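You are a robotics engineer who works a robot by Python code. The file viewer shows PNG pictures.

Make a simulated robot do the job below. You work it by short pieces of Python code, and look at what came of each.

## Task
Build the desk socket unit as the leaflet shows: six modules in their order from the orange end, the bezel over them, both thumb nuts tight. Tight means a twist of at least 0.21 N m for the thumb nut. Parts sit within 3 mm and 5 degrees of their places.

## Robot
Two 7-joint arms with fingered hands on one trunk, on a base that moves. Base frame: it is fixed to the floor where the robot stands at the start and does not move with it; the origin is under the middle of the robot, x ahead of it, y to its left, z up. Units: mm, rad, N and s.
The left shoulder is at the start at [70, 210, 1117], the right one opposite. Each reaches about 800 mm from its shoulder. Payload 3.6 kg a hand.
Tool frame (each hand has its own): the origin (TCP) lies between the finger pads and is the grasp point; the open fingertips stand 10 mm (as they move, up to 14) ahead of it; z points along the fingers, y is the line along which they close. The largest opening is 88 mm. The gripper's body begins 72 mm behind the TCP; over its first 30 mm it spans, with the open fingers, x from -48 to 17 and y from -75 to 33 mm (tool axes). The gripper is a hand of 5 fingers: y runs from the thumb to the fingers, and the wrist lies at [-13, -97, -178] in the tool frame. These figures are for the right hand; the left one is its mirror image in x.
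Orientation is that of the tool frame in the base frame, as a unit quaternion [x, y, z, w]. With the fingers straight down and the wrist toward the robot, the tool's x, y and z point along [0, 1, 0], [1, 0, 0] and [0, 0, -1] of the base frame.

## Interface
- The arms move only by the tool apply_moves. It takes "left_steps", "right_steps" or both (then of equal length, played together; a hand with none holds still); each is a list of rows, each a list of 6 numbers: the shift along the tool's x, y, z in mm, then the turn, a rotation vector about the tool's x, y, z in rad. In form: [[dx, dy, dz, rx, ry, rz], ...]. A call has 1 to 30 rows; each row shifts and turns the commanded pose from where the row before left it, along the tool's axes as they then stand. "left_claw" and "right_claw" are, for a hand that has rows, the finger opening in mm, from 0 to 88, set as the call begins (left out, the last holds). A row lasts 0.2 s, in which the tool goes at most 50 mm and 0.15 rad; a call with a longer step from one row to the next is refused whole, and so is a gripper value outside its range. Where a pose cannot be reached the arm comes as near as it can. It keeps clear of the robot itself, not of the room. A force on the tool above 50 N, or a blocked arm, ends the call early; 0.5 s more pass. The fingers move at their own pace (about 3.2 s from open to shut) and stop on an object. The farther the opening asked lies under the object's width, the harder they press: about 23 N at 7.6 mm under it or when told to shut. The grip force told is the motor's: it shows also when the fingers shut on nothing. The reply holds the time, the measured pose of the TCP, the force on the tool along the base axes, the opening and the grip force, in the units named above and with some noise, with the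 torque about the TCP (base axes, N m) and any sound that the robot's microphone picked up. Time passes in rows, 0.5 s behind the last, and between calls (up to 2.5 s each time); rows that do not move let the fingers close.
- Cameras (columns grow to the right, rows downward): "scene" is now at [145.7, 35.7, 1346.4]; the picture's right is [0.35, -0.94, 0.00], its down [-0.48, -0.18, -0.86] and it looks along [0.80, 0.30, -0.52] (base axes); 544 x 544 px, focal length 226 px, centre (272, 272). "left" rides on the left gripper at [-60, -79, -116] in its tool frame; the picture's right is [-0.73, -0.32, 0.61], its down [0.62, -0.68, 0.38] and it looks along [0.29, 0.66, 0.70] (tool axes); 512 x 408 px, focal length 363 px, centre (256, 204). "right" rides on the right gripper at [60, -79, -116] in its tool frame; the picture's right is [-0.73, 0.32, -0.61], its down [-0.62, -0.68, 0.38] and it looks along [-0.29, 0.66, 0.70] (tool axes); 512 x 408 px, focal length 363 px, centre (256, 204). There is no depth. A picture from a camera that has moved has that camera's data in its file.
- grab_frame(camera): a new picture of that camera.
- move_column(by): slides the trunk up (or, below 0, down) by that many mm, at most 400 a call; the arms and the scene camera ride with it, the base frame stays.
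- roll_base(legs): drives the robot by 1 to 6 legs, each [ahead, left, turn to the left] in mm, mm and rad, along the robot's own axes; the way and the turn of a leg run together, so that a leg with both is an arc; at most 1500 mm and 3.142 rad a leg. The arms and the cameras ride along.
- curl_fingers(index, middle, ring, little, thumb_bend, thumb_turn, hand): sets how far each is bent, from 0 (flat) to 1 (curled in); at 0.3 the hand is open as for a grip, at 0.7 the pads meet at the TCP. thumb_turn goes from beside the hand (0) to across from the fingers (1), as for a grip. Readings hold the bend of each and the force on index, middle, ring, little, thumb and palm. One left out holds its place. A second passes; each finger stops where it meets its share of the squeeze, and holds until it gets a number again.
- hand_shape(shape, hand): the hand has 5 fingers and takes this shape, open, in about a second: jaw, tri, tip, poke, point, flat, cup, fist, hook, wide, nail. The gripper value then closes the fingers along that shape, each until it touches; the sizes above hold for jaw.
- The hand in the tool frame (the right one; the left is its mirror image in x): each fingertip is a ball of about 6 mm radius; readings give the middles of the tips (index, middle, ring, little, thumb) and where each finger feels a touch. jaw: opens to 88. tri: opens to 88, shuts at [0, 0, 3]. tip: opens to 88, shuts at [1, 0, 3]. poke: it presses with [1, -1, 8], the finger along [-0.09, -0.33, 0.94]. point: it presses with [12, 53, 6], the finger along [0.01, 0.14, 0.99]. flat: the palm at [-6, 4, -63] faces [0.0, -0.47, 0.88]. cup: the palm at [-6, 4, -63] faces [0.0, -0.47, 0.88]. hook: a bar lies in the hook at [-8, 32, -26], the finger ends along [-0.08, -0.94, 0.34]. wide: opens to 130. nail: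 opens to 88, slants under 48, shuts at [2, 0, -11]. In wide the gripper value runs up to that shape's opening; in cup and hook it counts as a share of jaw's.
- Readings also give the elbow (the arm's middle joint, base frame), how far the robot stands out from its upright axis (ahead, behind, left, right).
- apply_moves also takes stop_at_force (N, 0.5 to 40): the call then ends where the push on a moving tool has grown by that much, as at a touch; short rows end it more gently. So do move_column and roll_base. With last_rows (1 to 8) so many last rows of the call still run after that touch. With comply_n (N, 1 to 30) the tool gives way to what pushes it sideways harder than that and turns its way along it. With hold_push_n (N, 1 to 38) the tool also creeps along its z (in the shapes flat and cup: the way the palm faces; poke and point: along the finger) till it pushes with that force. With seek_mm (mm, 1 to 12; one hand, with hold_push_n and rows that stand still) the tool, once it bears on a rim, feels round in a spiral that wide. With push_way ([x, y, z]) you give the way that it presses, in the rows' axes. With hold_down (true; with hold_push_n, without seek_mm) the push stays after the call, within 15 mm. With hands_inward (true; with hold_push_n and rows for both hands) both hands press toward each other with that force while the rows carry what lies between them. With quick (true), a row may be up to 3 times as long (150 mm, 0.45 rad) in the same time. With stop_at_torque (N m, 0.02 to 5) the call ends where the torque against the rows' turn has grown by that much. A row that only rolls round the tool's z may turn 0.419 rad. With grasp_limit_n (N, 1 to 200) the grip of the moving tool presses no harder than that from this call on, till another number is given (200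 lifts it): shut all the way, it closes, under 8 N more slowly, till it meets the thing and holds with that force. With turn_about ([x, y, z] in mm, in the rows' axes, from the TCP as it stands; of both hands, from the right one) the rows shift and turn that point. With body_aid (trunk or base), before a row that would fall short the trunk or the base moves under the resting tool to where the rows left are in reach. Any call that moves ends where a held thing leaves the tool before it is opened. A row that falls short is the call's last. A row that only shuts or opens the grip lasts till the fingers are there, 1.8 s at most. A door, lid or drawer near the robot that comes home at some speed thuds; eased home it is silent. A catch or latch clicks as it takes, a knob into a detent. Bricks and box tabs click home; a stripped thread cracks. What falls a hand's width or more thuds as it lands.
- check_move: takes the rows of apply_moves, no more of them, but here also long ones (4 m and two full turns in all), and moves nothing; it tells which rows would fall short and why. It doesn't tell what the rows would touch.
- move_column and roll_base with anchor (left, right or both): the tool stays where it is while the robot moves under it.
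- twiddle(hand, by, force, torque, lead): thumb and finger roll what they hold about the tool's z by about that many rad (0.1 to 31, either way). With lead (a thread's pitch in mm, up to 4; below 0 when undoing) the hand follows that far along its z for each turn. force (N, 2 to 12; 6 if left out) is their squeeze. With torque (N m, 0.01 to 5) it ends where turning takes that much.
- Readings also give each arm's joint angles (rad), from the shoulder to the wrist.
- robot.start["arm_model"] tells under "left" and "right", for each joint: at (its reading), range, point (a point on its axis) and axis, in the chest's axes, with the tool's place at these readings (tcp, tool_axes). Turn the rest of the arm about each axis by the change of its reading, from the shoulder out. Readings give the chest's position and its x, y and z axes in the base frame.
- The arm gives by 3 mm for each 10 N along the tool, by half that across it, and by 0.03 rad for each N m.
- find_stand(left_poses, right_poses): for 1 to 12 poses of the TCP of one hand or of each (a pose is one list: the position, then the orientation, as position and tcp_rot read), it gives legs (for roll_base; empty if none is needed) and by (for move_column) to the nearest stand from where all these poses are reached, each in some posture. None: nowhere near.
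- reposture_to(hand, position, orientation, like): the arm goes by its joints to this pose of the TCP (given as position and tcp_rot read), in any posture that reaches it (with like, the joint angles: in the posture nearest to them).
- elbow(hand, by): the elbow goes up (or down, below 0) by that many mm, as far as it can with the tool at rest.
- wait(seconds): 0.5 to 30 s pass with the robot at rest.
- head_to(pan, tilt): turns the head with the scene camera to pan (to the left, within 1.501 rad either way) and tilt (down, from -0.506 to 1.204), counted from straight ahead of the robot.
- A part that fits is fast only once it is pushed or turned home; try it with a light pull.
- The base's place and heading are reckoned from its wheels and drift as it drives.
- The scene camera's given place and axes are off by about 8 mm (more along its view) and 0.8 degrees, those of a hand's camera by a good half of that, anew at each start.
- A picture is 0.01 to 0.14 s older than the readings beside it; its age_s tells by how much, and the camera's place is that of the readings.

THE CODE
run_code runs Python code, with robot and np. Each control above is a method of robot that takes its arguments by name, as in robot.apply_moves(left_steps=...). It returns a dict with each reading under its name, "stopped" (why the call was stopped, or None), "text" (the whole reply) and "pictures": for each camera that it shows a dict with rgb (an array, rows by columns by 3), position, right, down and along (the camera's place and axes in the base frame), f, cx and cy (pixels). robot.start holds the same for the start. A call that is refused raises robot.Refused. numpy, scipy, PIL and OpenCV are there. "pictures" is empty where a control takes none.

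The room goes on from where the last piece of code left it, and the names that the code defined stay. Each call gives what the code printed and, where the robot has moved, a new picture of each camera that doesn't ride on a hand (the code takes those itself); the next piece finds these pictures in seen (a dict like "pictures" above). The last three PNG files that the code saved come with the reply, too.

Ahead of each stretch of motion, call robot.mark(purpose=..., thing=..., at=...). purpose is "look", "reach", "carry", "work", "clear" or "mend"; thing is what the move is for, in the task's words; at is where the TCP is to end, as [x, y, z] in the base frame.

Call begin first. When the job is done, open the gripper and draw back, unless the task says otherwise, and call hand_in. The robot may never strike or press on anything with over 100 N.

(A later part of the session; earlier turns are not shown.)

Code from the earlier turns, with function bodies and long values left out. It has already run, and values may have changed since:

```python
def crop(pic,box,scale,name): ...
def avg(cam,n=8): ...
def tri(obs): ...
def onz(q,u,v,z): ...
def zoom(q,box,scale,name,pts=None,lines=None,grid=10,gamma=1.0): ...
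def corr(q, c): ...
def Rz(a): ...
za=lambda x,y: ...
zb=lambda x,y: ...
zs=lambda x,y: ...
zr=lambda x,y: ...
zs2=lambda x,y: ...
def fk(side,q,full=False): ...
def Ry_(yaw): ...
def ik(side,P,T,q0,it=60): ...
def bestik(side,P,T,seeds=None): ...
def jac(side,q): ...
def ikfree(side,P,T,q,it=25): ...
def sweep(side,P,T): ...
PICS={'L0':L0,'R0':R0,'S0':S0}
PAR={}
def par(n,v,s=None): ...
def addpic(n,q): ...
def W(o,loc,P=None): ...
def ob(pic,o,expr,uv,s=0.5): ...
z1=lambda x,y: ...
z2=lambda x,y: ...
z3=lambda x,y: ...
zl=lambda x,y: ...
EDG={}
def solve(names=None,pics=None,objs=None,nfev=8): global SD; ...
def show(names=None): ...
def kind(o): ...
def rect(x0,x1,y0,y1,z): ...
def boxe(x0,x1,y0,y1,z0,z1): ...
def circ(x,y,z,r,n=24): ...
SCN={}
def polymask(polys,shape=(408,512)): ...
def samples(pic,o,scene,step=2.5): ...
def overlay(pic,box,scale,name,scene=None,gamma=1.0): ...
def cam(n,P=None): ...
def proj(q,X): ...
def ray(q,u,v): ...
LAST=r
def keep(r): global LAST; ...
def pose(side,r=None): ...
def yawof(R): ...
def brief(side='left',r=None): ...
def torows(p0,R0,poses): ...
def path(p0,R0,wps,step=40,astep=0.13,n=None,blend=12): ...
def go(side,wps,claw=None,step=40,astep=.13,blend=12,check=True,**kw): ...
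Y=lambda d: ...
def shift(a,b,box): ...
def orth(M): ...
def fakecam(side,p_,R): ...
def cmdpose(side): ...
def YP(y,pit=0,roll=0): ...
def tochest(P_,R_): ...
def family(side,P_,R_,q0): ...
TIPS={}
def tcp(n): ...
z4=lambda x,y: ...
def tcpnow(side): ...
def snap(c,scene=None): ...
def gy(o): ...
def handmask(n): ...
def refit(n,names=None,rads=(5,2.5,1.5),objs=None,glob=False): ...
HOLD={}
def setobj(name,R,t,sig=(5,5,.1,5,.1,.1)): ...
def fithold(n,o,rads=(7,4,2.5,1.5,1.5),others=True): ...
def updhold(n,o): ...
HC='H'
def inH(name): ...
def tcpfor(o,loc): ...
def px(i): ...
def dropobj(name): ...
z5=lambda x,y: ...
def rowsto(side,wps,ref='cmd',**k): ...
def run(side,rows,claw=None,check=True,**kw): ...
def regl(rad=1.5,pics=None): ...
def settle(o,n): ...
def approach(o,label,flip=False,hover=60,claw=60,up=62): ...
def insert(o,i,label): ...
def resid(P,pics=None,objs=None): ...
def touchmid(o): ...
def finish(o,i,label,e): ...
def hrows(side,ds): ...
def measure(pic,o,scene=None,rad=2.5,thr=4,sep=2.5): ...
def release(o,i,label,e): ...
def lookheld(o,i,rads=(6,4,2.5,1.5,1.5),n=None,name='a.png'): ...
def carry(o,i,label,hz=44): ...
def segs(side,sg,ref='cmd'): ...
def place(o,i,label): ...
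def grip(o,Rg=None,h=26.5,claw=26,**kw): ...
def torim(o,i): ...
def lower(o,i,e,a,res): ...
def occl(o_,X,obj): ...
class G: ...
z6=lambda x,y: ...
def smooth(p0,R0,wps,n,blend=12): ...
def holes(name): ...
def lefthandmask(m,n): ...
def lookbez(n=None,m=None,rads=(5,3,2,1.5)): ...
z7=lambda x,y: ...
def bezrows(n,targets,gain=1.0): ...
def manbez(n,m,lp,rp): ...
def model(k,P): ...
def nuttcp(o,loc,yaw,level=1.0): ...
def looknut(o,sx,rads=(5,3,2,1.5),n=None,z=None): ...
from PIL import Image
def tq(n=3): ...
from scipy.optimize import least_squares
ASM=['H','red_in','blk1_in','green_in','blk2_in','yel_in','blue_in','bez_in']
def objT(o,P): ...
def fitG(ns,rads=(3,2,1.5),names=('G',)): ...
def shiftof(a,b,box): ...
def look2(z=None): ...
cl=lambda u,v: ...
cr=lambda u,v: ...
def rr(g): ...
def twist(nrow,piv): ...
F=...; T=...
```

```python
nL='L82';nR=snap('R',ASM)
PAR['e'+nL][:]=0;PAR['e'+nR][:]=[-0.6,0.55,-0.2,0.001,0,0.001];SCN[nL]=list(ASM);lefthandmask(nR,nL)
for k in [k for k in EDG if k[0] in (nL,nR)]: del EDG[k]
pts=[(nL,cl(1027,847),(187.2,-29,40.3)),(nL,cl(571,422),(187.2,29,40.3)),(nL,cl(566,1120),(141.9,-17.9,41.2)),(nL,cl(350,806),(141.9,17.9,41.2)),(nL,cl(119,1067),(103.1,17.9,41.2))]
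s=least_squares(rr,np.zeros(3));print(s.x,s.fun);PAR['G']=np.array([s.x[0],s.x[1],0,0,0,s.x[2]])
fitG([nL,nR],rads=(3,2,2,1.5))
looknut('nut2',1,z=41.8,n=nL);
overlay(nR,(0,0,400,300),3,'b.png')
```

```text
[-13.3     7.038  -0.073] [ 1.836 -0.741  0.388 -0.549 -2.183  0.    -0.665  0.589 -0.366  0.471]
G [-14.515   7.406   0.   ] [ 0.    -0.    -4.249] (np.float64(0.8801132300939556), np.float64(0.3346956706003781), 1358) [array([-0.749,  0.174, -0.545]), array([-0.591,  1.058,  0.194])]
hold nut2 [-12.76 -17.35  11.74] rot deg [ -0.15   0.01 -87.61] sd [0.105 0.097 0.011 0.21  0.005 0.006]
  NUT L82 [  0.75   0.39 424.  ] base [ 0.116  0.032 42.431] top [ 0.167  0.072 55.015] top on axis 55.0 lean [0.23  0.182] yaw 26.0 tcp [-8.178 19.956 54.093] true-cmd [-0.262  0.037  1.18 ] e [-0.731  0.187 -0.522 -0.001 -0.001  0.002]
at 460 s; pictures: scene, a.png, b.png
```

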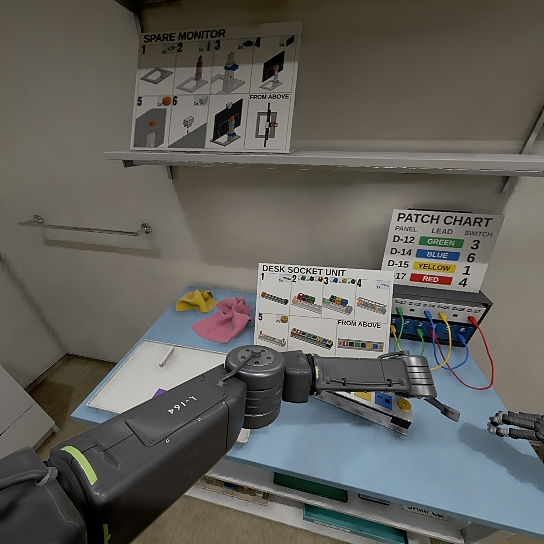

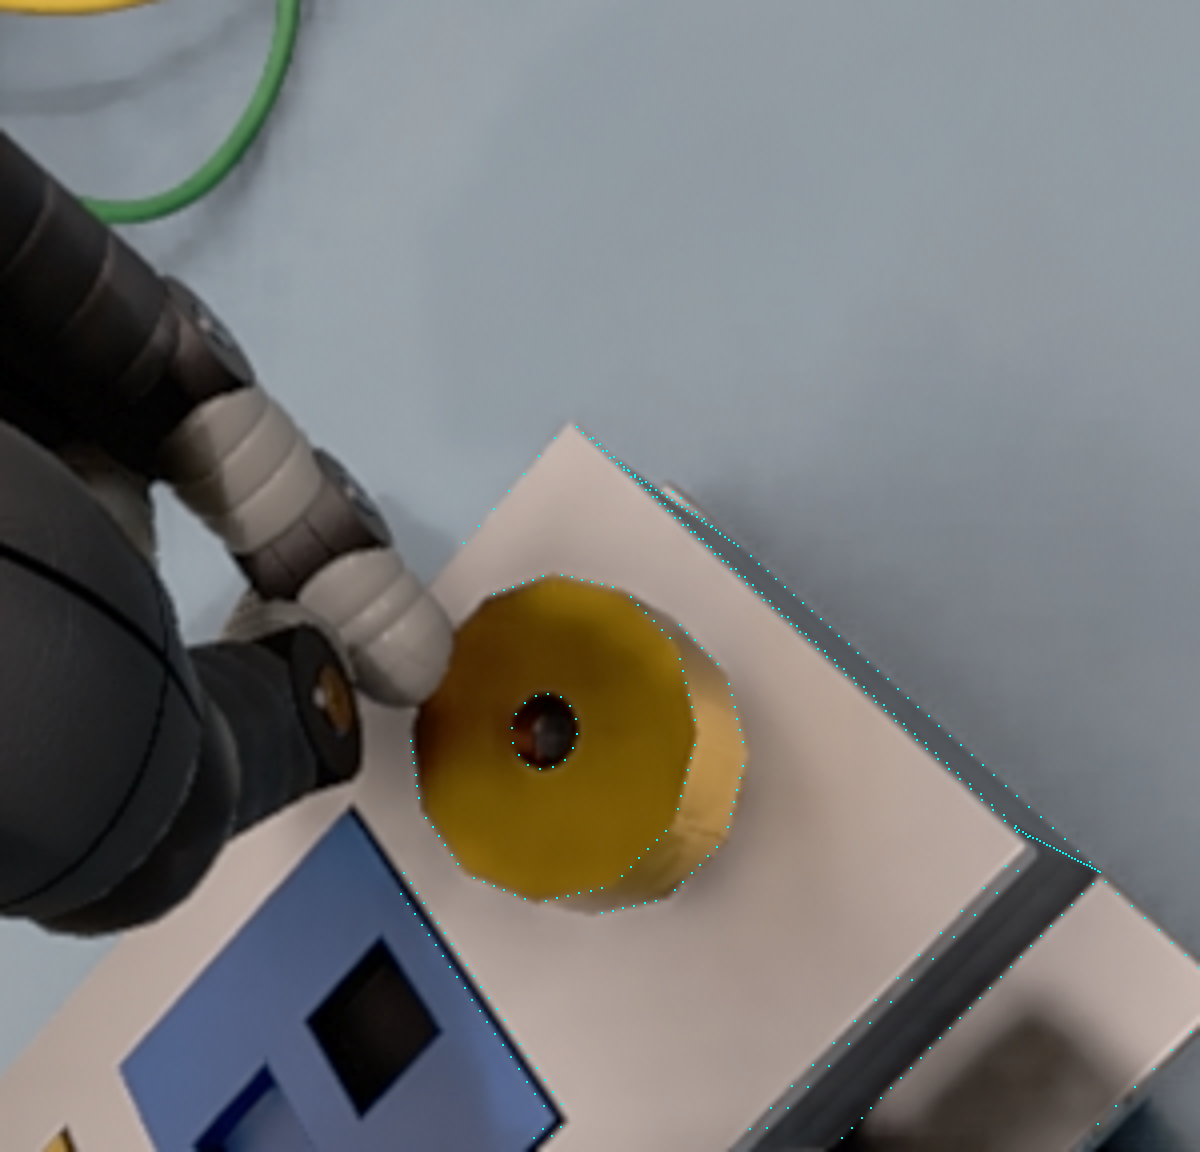

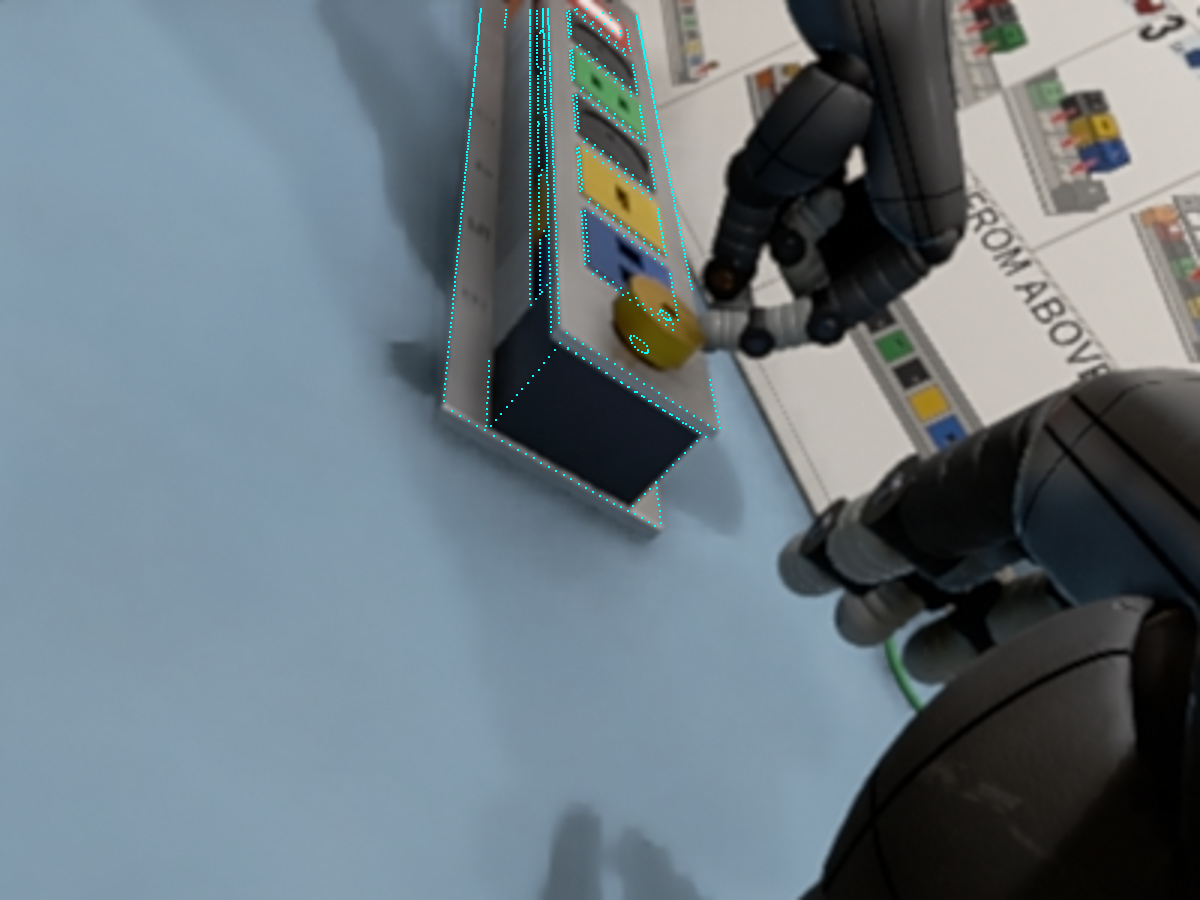

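```python
from PIL import ImageDraw
def tipview(k,box=(215,215,335,345),sc=5):
    p_,R=tcp(k);q=cam(k)
    im=Image.fromarray((255*(PICS[k]['rgb']/255.)**.75).astype(np.uint8)).crop(box);im=im.resize((im.width*sc,im.height*sc),Image.BICUBIC);d=ImageDraw.Draw(im)
    for i,rad in ((0,5.5),(4,6.5)):
        c=p_+R@TIPS[k][i];v=c-q['position'];v/=np.linalg.norm(v);a=np.cross(v,[0,0,1]);a/=np.linalg.norm(a);b=np.cross(v,a)
        for t in np.linspace(0,2*np.pi,40):
            u=(proj(q,c+rad*(a*np.cos(t)+b*np.sin(t)))-box[:2])*sc;d.rectangle([u[0]-1,u[1]-1,u[0],u[1]],fill=(0,255,255))
    d.text((5,5),k+str(TIPS[k][0])+str(TIPS[k][4]),fill=(0,255,0))
    return im
im=Image.new('RGB',(1800,1300))
for i,k in enumerate(['L67','L69','L78','L79','L80','L81']): im.paste(tipview(k),(600*(i%3),650*(i//3)))
im.save('a.png')
```

```text
at 460 s; pictures: a.png
```

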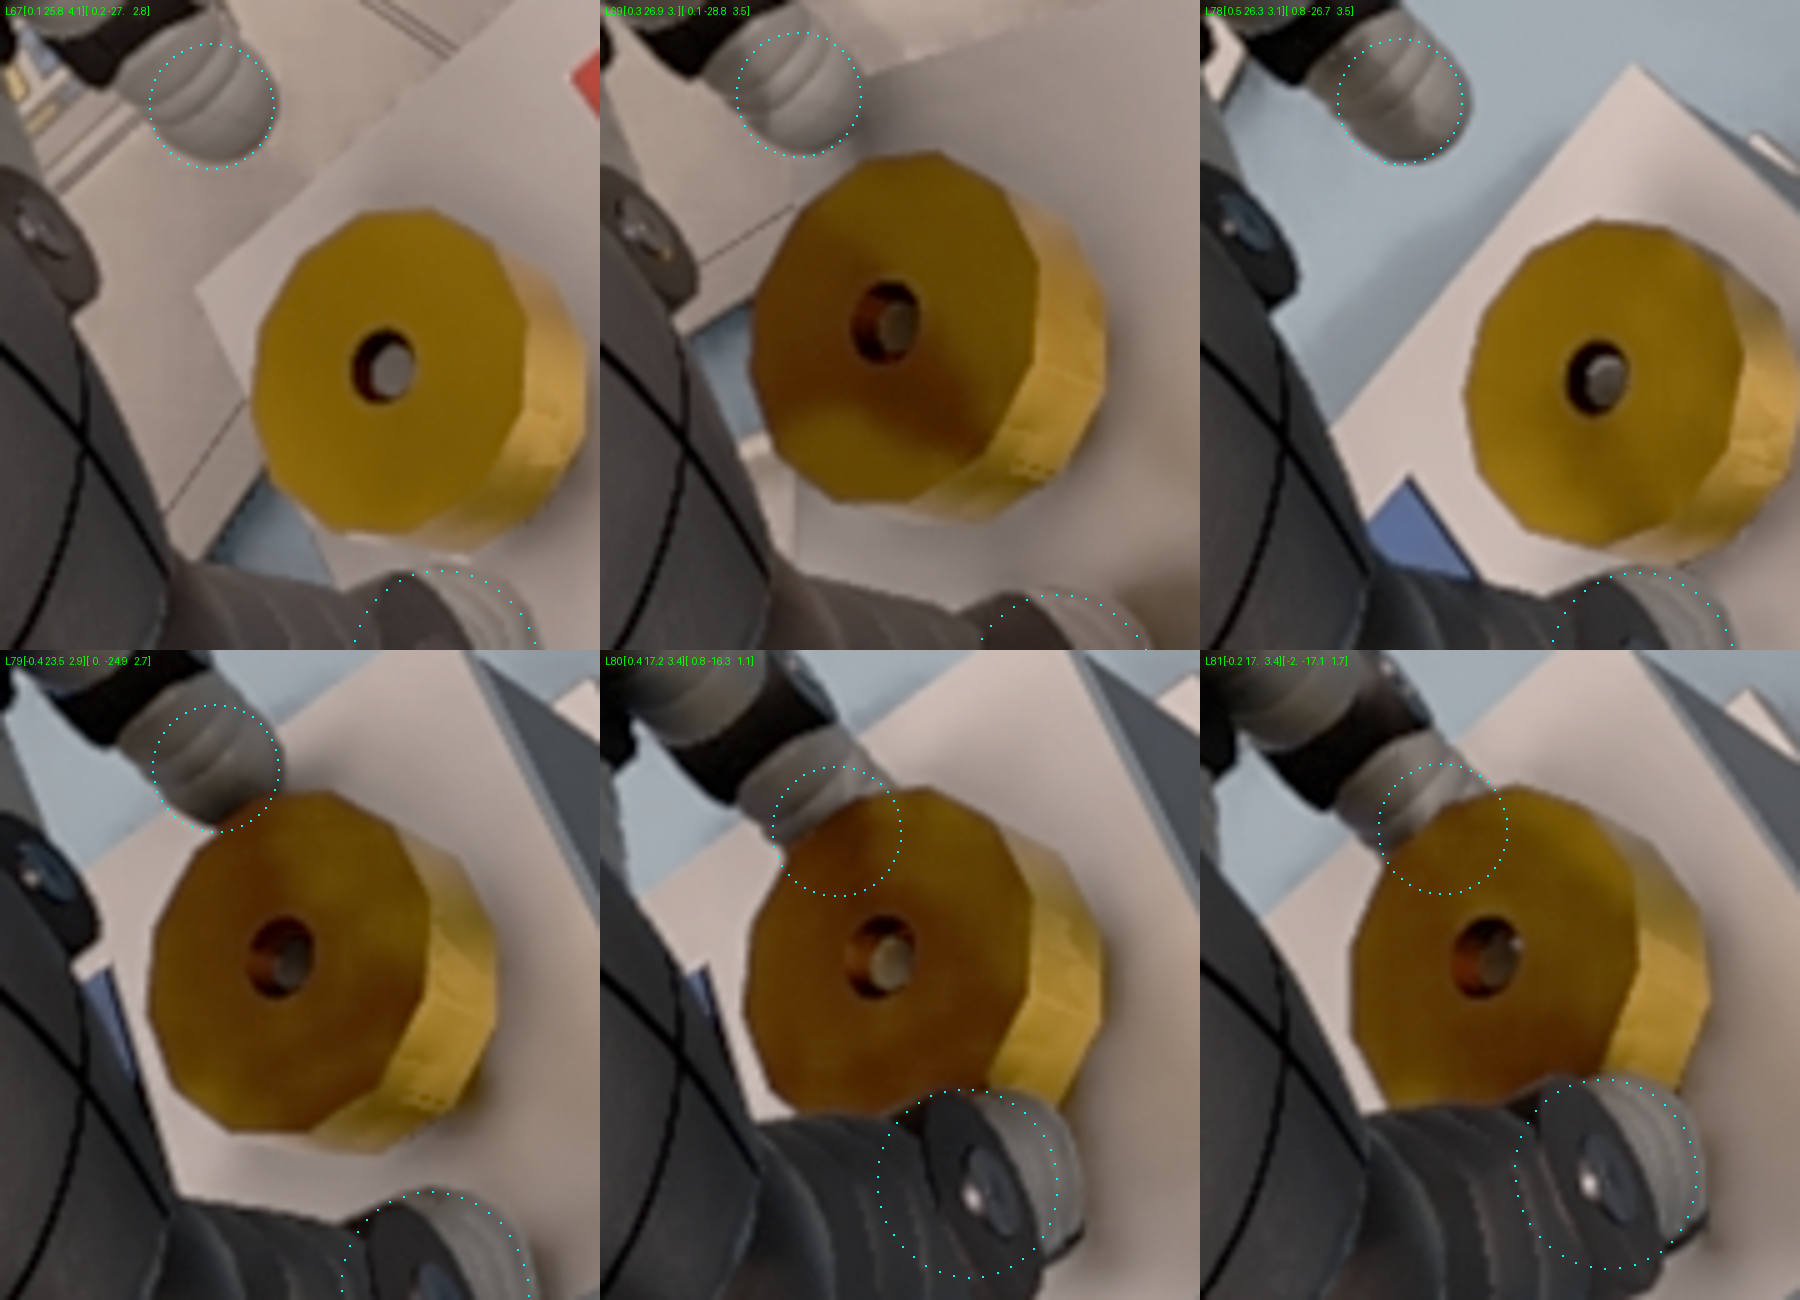

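```python
robot.mark(purpose='mend',thing='thumb nut at the dark end',at=[float(x) for x in W(HC,(167,0,52.5))])
run('left',[[0.7,0.7,-5,0,0,0],[-0.7,-0.7,-10,0,0,-0.03]],check=False)
rows=segs('left',[([(W(HC,(167,0,69)),Y(13.5))],dict(n=7))],ref='cmd')
run('left',rows,claw=38)
def nutlook():
    n=snap('L',[]);p_,R=tcp(n)
    HOLD['nut2']=(R.T@Rz(np.radians(NY[0])),R.T@(W(HC,(167,0,41.8))-p_))
    res=fithold(n,'nut2',rads=(7,4,2.5,1.5,1.5));p_,R=tcp(n);o='nut2_'+n
    c=R.T@(W(o,(0,0,8))-p_);NY[0]=np.degrees(PAR[o][2]);th=((NY[0]+15-yawof(R))+10)%30-10
    print('  ',n,np.round(res,2),'nut in tool',c,'nut yaw',round(NY[0],1),'tool yaw',round(yawof(R),1),'theta',round(th,1),'nut at',W(o,(0,0,12.58)),'true-cmd',R.T@(p_-cmdpose('left')))
    tipview(n,(200,200,350,365),7).save('a.png');return n,c,th
NY=[26.0]
n,c,th=nutlook()
```

```text
t=461.4 left p=[ 876.8 -170.5  864.9] yaw=-1.6 z=[-0.004  0.001 -1.   ] F=[6.0, 5.5, 1.5] T=[0.02, 0.0, -0.07] gap=8.6 grip=0.0 ff=[0.0, 0.0, 0.1, 0.0, 7.5, 0.0] stop=stopped in row 1 (left hand): the held thing left the tool; the commanded pose is now the measured one
   tips [[0.7, 10.9, 3.8], [6.7, -3.0, -39.4], [20.7, -5.9, -47.5], [31.6, -7.0, -52.3], [1.5, -10.5, 1.4]] q [1.168, -0.161, -1.499, 0.976, 0.62, -1.07, 1.025]
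   extra {'left_touch': [None, None, None, None, [-4.1, -13.2, 3.5]], "left joints allow a turn about the tool's z of": [1.047, -0.524], 'stopped in row 1 (left hand)': 'the held thing left the tool; the commanded pose is now the measured one'}
t=463.3 left p=[ 854.4 -187.4  874.4] yaw=13.6 z=[-0.     0.003 -1.   ] F=[-0.4, -0.5, 0.7] T=[0.01, 0.01, 0.01] gap=38.5 grip=0.0 ff=[0.1, 0.0, 0.0, 0.0, 0.1, 0.0] stop=None
   tips [[-0.3, 25.2, 3.7], [6.7, -3.0, -39.4], [20.7, -5.9, -47.5], [31.6, -7.0, -52.3], [-0.2, -25.9, 2.6]] q [1.194, -0.22, -1.562, 1.028, 0.569, -1.283, 1.372]
   extra {"left joints allow a turn about the tool's z of": [1.571, -0.349]}
hold nut2 [ 1.45 -0.92 26.23] rot deg [   0.83    4.69 -100.81] sd [0.565 0.861 0.046 1.107 0.039 0.022]
   L83 [  1.12   0.59 158.  ] nut in tool [ 1.161 -0.413 18.249] nut yaw 24.4 tool yaw 13.5 theta -4.1 nut at [ 852.654 -186.299  863.017] true-cmd [-0.105 -1.85  -0.911]
at 463 s; pictures: scene, a.png
```

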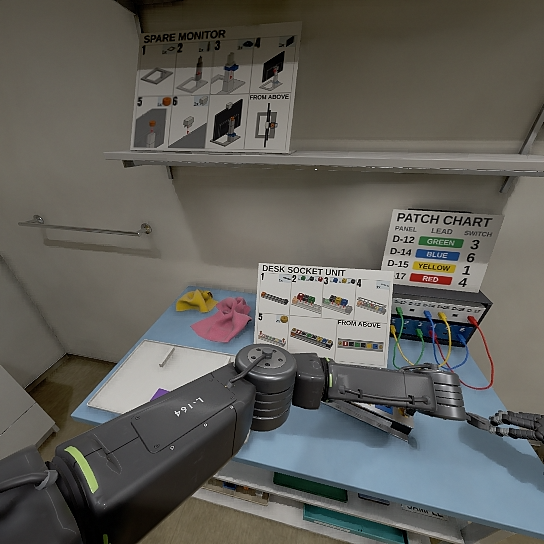

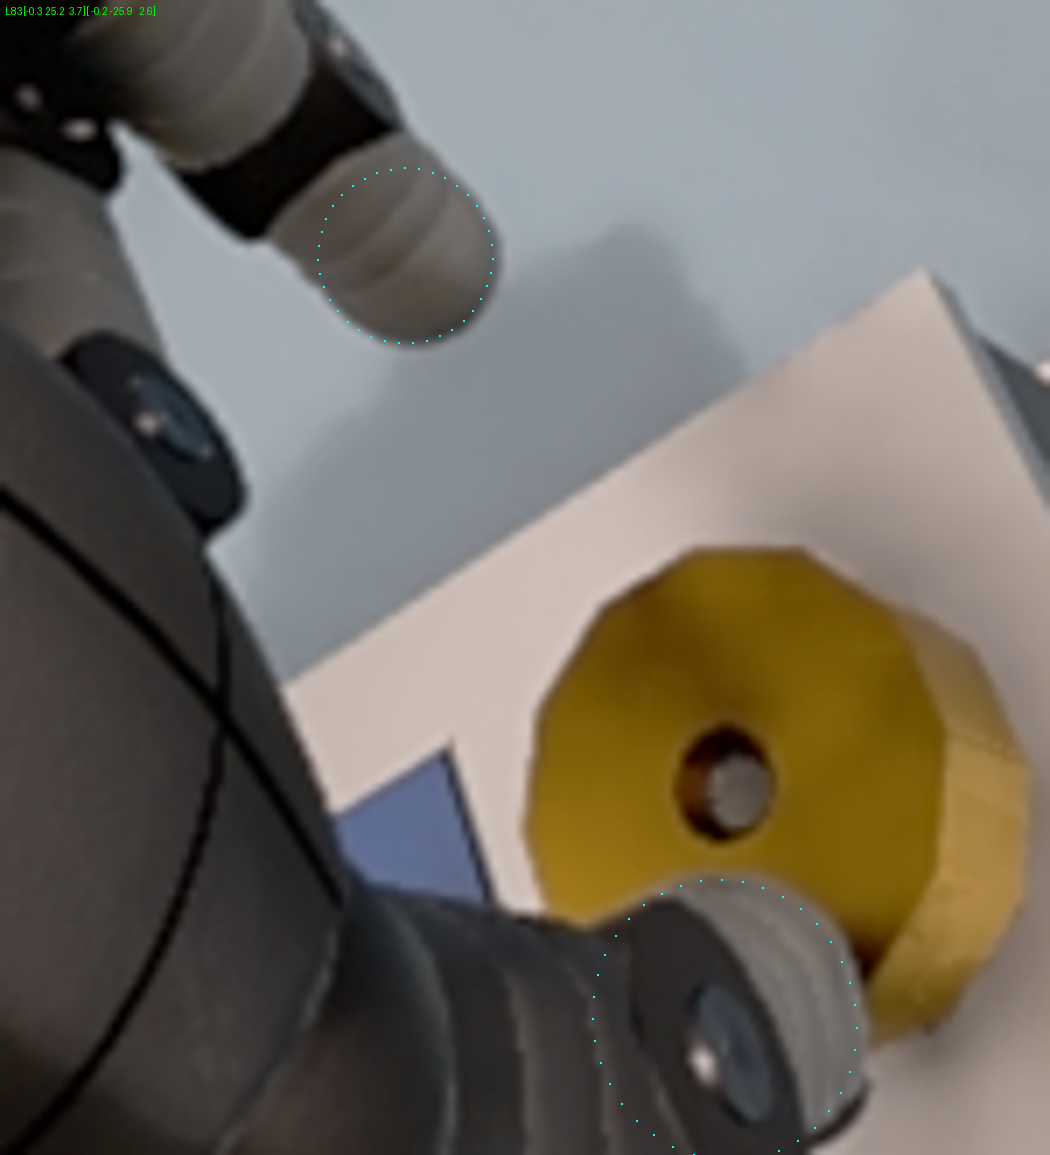

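```python
nL='L83';nR=snap('R',ASM)
Image.fromarray(PICS[nL]['rgb'].astype(np.uint8)).crop((180,120,480,408)).resize((1200,1152),Image.BICUBIC).save('a.png')
Image.fromarray(PICS[nR]['rgb'].astype(np.uint8)).crop((0,0,400,300)).resize((1200,900),Image.BICUBIC).save('b.png')
```

```text
at 463 s; pictures: a.png, b.png
```

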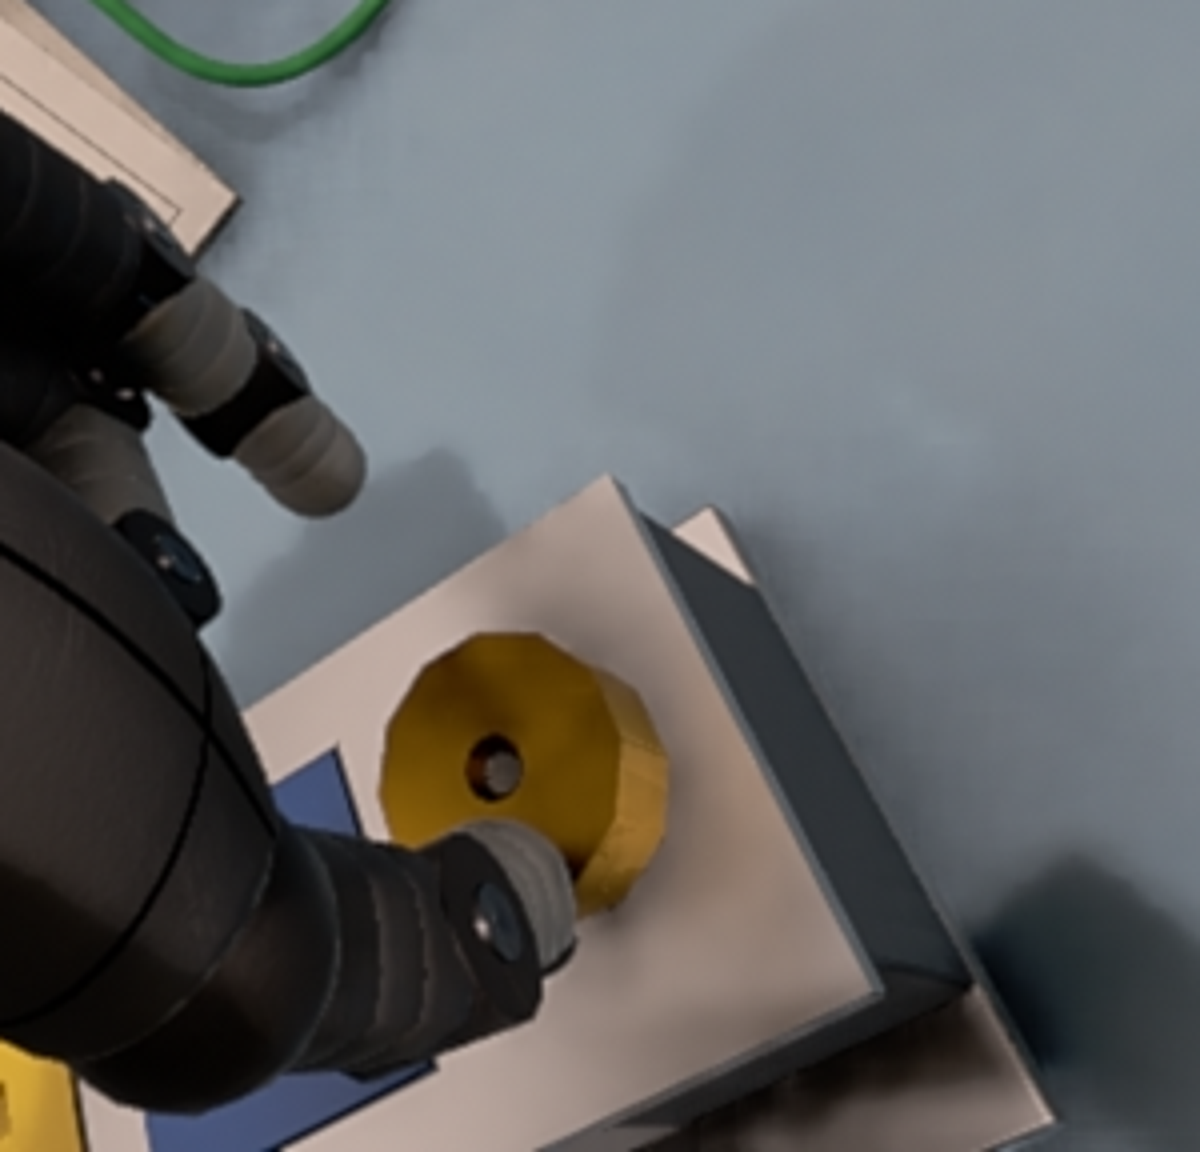

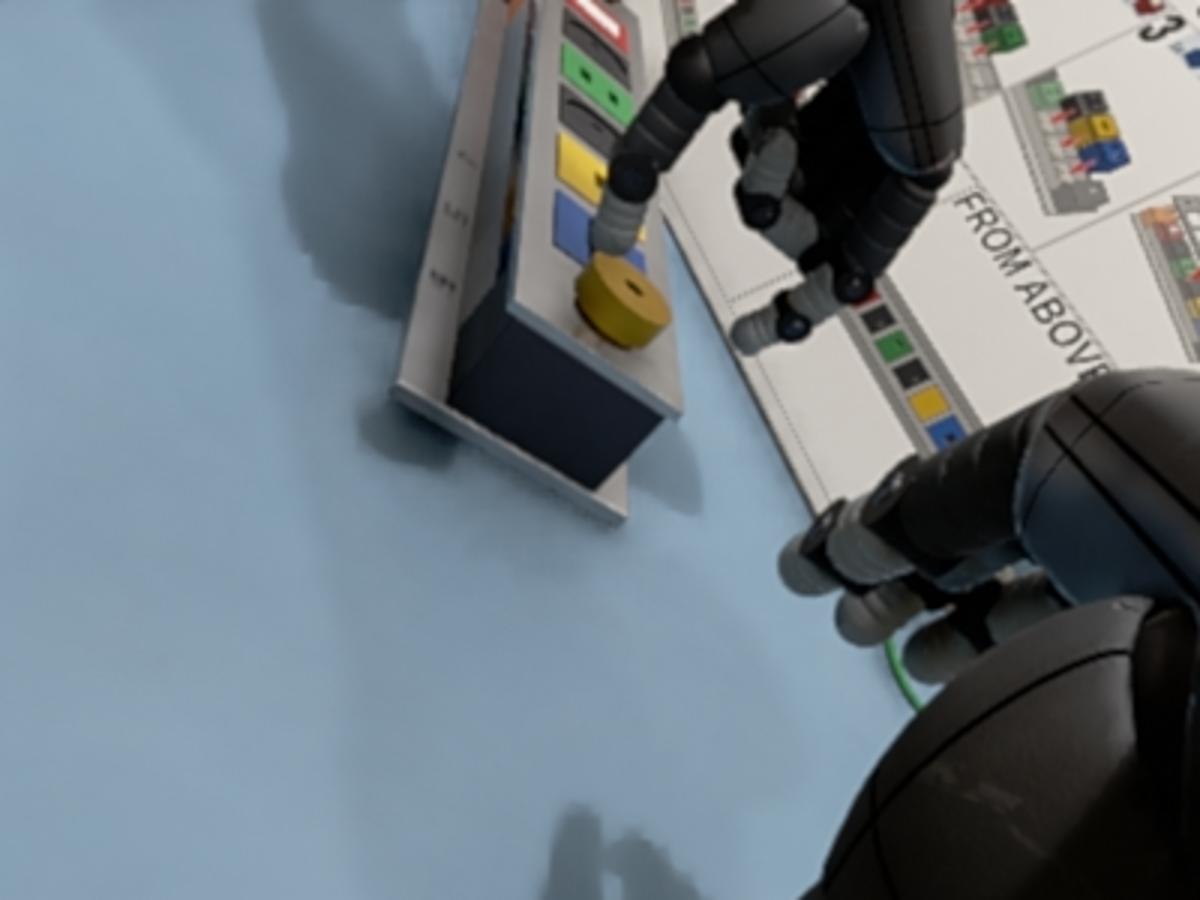

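```python
PAR['e'+nL][:]=0;PAR['e'+nR][:]=[-0.6,0.55,-0.2,0.001,0,0.001];SCN[nL]=list(ASM);lefthandmask(nR,nL)
for k in [k for k in EDG if k[0] in (nL,nR)]: del EDG[k]
c3=lambda u,v:(u/3,v/3)
pts=[(nL,cl(876,992),(187.2,-29,40.3)),(nL,cl(609,473),(187.2,29,40.3)),(nL,cl(1052,1121),(186.3,-39.4,0)),(nL,cl(712,507),(186.3,39.4,0)),(nR,c3(511,302),(187.2,-29,40.3)),(nR,c3(682,413),(187.2,29,40.3)),(nR,c3(397,383),(186.3,-39.4,0))]
s=least_squares(rr,np.zeros(3));print(s.x,s.fun);PAR['G']=np.array([s.x[0],s.x[1],0,0,0,s.x[2]])
fitG([nL,nR],rads=(2,2,1.5))
NY=[23.5];n,c,th=nutlook()
```

```text
[-13.385   1.662  -0.115] [ 0.279  0.699  0.571  0.742 -0.164  0.841 -0.406  1.028  1.775  1.091  1.457  2.375  1.134  1.011]
G [-13.785   1.726   0.   ] [ 0.    -0.    -6.695] (np.float64(0.9159778107770566), np.float64(0.27494314770600325), 1184) [array([0.296, 0.474, 0.218]), array([-0.519,  0.839,  0.56 ])]
hold nut2 [ -1.04 -11.41  25.21] rot deg [   0.1     0.34 -100.5 ] sd [0.193 0.191 0.016 0.372 0.006 0.009]
   L84 [  0.7    0.23 368.  ] nut in tool [ -1.06  -11.368  17.209] nut yaw 24.0 tool yaw 13.5 theta -4.5 nut at [ 842.835 -191.24   861.732] true-cmd [-0.564 -1.319  1.432]
at 463 s; pictures: scene, a.png
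```

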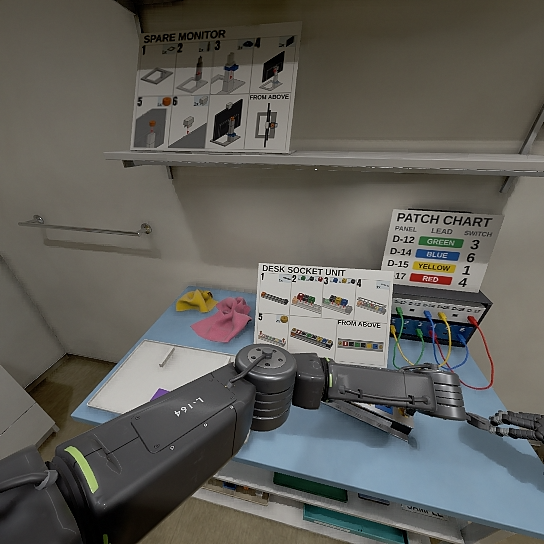

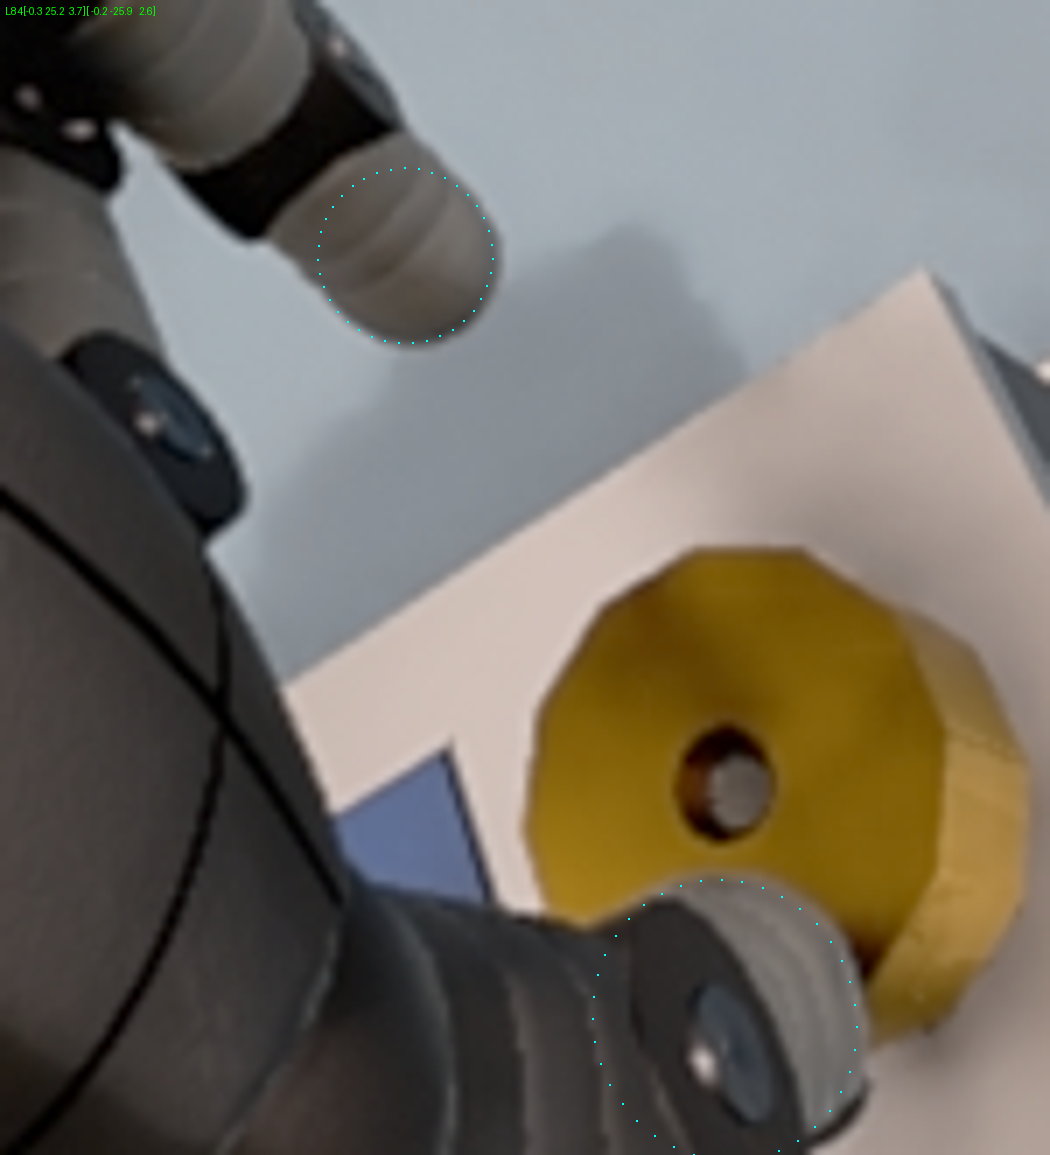

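```python
robot.mark(purpose='mend',thing='thumb nut at the dark end',at=[float(x) for x in W(HC,(167,0,52.5))])
run('left',[[-0.2,-4,0,0,0,0.012],[-0.25,-5,1.5,0,0,0.012],[0,-2.2,4,0,0,0],[0,0,5.5,0,0,0],[0,0,3,0,0,0]])
n,c,th=nutlook()
```

```text
t=464.9 left p=[ 843.6 -189.8  862.8] yaw=12.3 z=[-0.003 -0.    -1.   ] F=[0.4, 0.0, -0.9] T=[-0.02, 0.0, 0.01] gap=38.5 grip=0.1 ff=[0.0, 0.1, 0.0, 0.0, 0.1, 0.0] stop=None
   tips [[-0.3, 25.2, 3.7], [6.7, -3.0, -39.4], [20.7, -5.9, -47.5], [31.6, -7.0, -52.3], [-0.2, -25.9, 2.6]] q [1.168, -0.206, -1.576, 1.061, 0.546, -1.278, 1.382]
   extra {"left joints allow a turn about the tool's z of": [1.571, -0.349]}
hold nut2 [-0.64 -1.18 13.35] rot deg [  -0.12    0.23 -101.62] sd [0.161 0.171 0.014 0.287 0.005 0.007]
   L85 [  0.76   0.25 378.  ] nut in tool [-0.67  -1.163  5.348] nut yaw 24.0 tool yaw 12.4 theta -3.4 nut at [ 842.81  -191.118  861.308] true-cmd [-0.553 -0.61  -0.269]
at 465 s; pictures: scene, a.png
```

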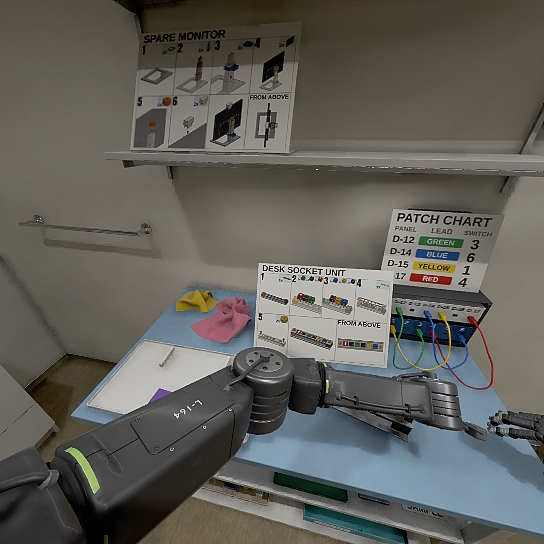

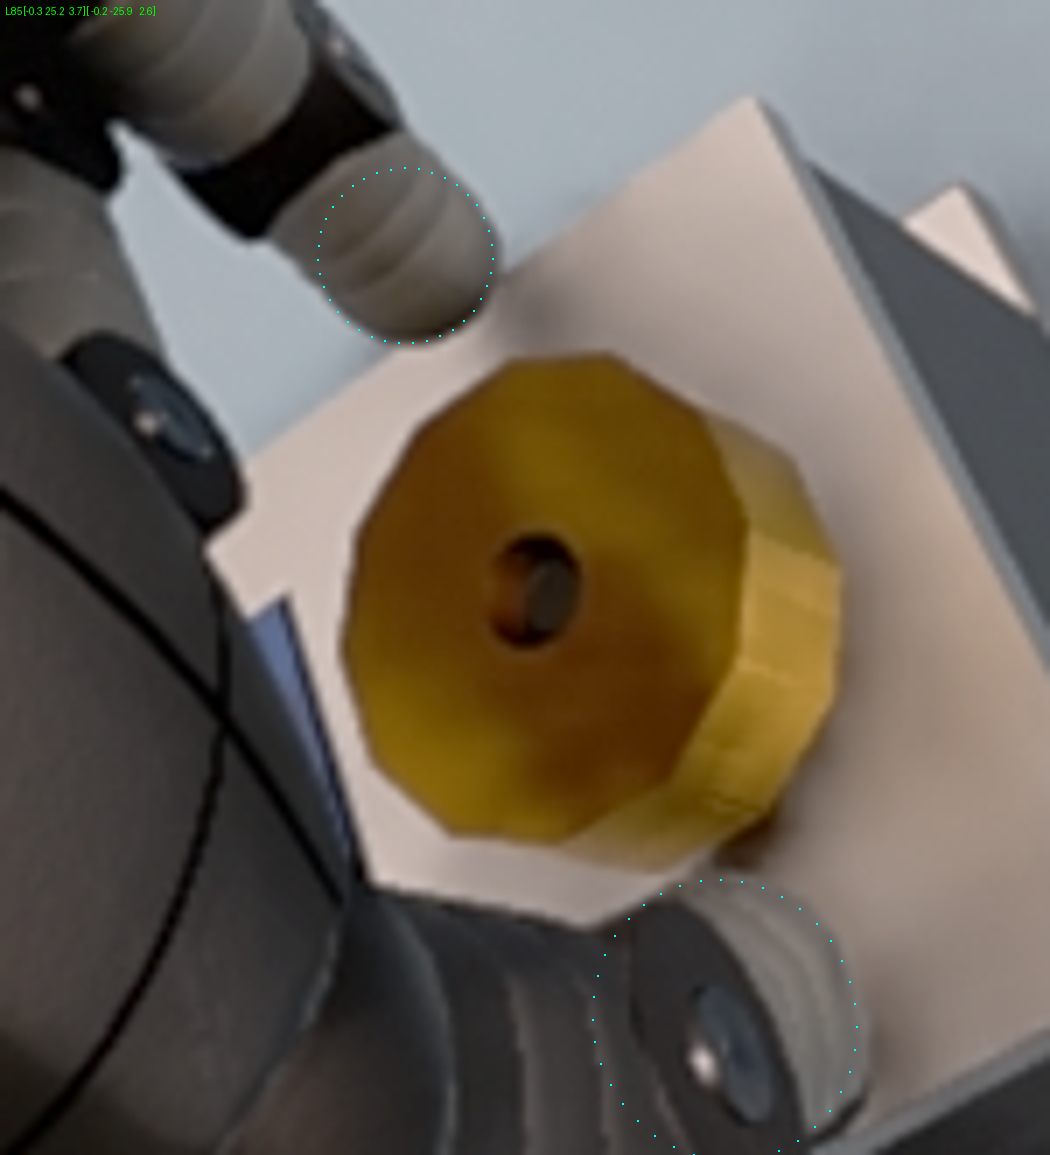

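```python
robot.mark(purpose='work',thing='thumb nut at the dark end',at=[float(x) for x in W(HC,(167,0,52.5))])
run('left',[[-0.4,-0.8,2.0,0,0,0]],check=False)
n,c,th=nutlook()
if abs(c[0]+0.3)<0.9 and abs(c[1])<1.5:
    run('left',[[0]*6]*4,claw=10,check=False,grasp_limit_n=24)
    print('mean F tool',pose('left')[1].T@np.array(LAST['left_mean force']))
    n,c,th=nutlook()
```

```text
t=465.4 left p=[ 843.8 -190.2  859.2] yaw=12.5 z=[-0.003 -0.    -1.   ] F=[0.0, -0.1, 0.4] T=[0.0, -0.01, -0.02] gap=38.5 grip=0.0 ff=[0.1, 0.0, 0.0, 0.0, 0.0, 0.0] stop=None
   tips [[-0.3, 25.2, 3.7], [6.7, -3.0, -39.4], [20.7, -5.9, -47.5], [31.6, -7.0, -52.3], [-0.2, -25.9, 2.6]] q [1.164, -0.209, -1.58, 1.058, 0.543, -1.276, 1.386]
   extra {"left joints allow a turn about the tool's z of": [1.571, -0.349]}
hold nut2 [ 0.05 -0.47 11.  ] rot deg [   0.22    0.27 -101.89] sd [0.195 0.19  0.015 0.348 0.005 0.007]
   L86 [  0.79   0.3  358.  ] nut in tool [ 0.048 -0.424  2.996] nut yaw 24.3 tool yaw 12.4 theta -3.1 nut at [ 842.779 -191.122  861.091] true-cmd [-0.92  -0.328  0.298]
t=466.9 left p=[ 843.3 -191.   859. ] yaw=12.3 z=[-0.001 -0.002 -1.   ] F=[2.2, -2.5, -1.0] T=[-0.02, -0.04, -0.07] gap=18.8 grip=23.1 ff=[22.5, 0.0, 0.1, 0.0, 21.2, 0.0] stop=None
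   tips [[-0.7, 15.7, 3.3], [6.6, -3.0, -46.7], [20.6, -5.8, -52.9], [31.0, -5.7, -57.0], [0.8, -16.7, 1.7]] q [1.162, -0.208, -1.58, 1.063, 0.541, -1.274, 1.386]
   extra {'left_mean force': [0.66, -0.36, 0.29], 'left_touch': [[0.3, 12.8, 2.9], None, None, None, [-0.4, -14.4, 1.8]], 'right_mean force': [-0.09, -0.05, -0.14], "left joints allow a turn about the tool's z of": [1.571, -0.349]}
mean F tool [-0.492  0.568 -0.29 ]
hold nut2 [ 0.6  -0.51 10.68] rot deg [   0.17    0.52 -102.04] sd [0.287 0.251 0.019 0.46  0.006 0.01 ]
   L87 [  0.9    0.37 365.  ] nut in tool [ 0.577 -0.444  2.679] nut yaw 24.3 tool yaw 12.3 theta -3.0 nut at [ 842.767 -191.035  860.784] true-cmd [-1.093 -0.217  0.806]
at 467 s; pictures: scene, a.png
```

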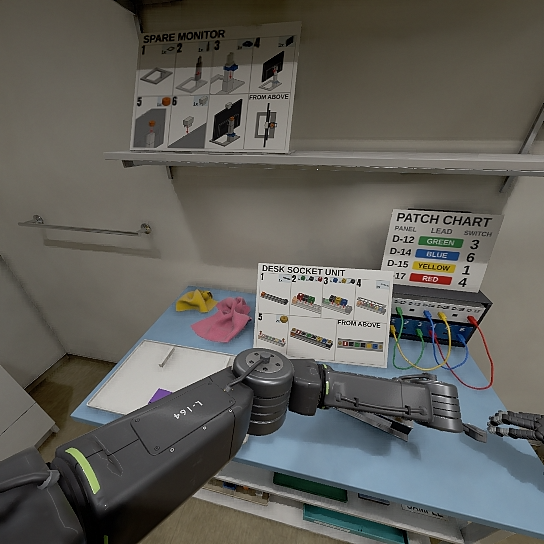

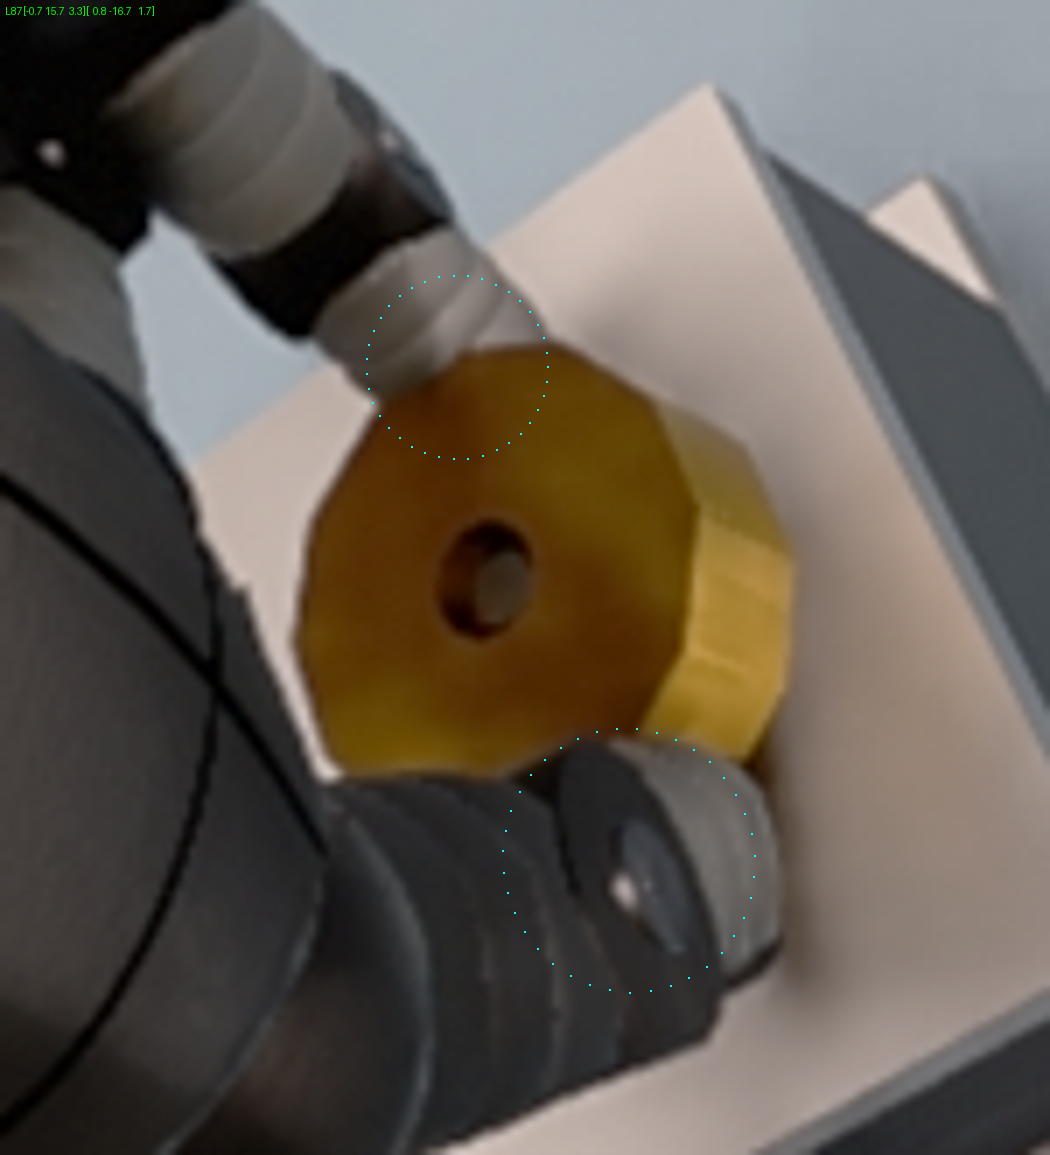

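```python
def state():
    n,c,th=nutlook();T=np.array(LAST['left_fingertips']);t=np.radians(th)
    nrm=np.array([np.sin(t),np.cos(t)]);tan=np.array([-np.cos(t),np.sin(t)])
    si=(T[0][:2]-c[:2])@tan;st=-(T[4][:2]-c[:2])@tan
    print('   s_index',round(si,2),'s_thumb',round(st,2));return si,st
F,T=twist(7,9)
state()
```

```text
t=468.9 left p=[ 844.1 -189.3  859. ] yaw=-1.8 z=[ 0.006 -0.    -1.   ] F=[2.0, -3.1, 0.4] T=[0.01, -0.05, 0.02] gap=18.6 grip=22.6 ff=[22.7, 0.0, 0.1, 0.0, 21.0, 0.0] stop=None
   tips [[0.1, 16.0, 2.9], [6.5, -1.7, -47.9], [21.6, -3.2, -55.3], [30.7, -4.1, -59.1], [-4.4, -17.1, 2.2]] q [1.169, -0.122, -1.583, 1.148, 0.588, -1.133, 1.176]
   extra {'left_touch': [[0.1, 13.9, 3.5], None, None, None, [-3.2, -14.1, 1.7]], "left joints allow a turn about the tool's z of": [1.396, -0.524]}
   Ftool [-3.036  2.098 -0.388] Tz 0.02
hold nut2 [-1.59 -0.09 10.78] rot deg [   0.25   -0.06 -115.42] sd [0.281 0.183 0.018 0.372 0.007 0.011]
   L88 [  0.59   0.27 353.  ] nut in tool [-1.563 -0.084  2.776] nut yaw 23.6 tool yaw -1.8 theta 10.4 nut at [ 842.524 -190.843  861.75 ] true-cmd [-1.152 -0.367  0.223]
   s_index 1.27 s_thumb 0.29
at 469 s; pictures: scene, a.png
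```

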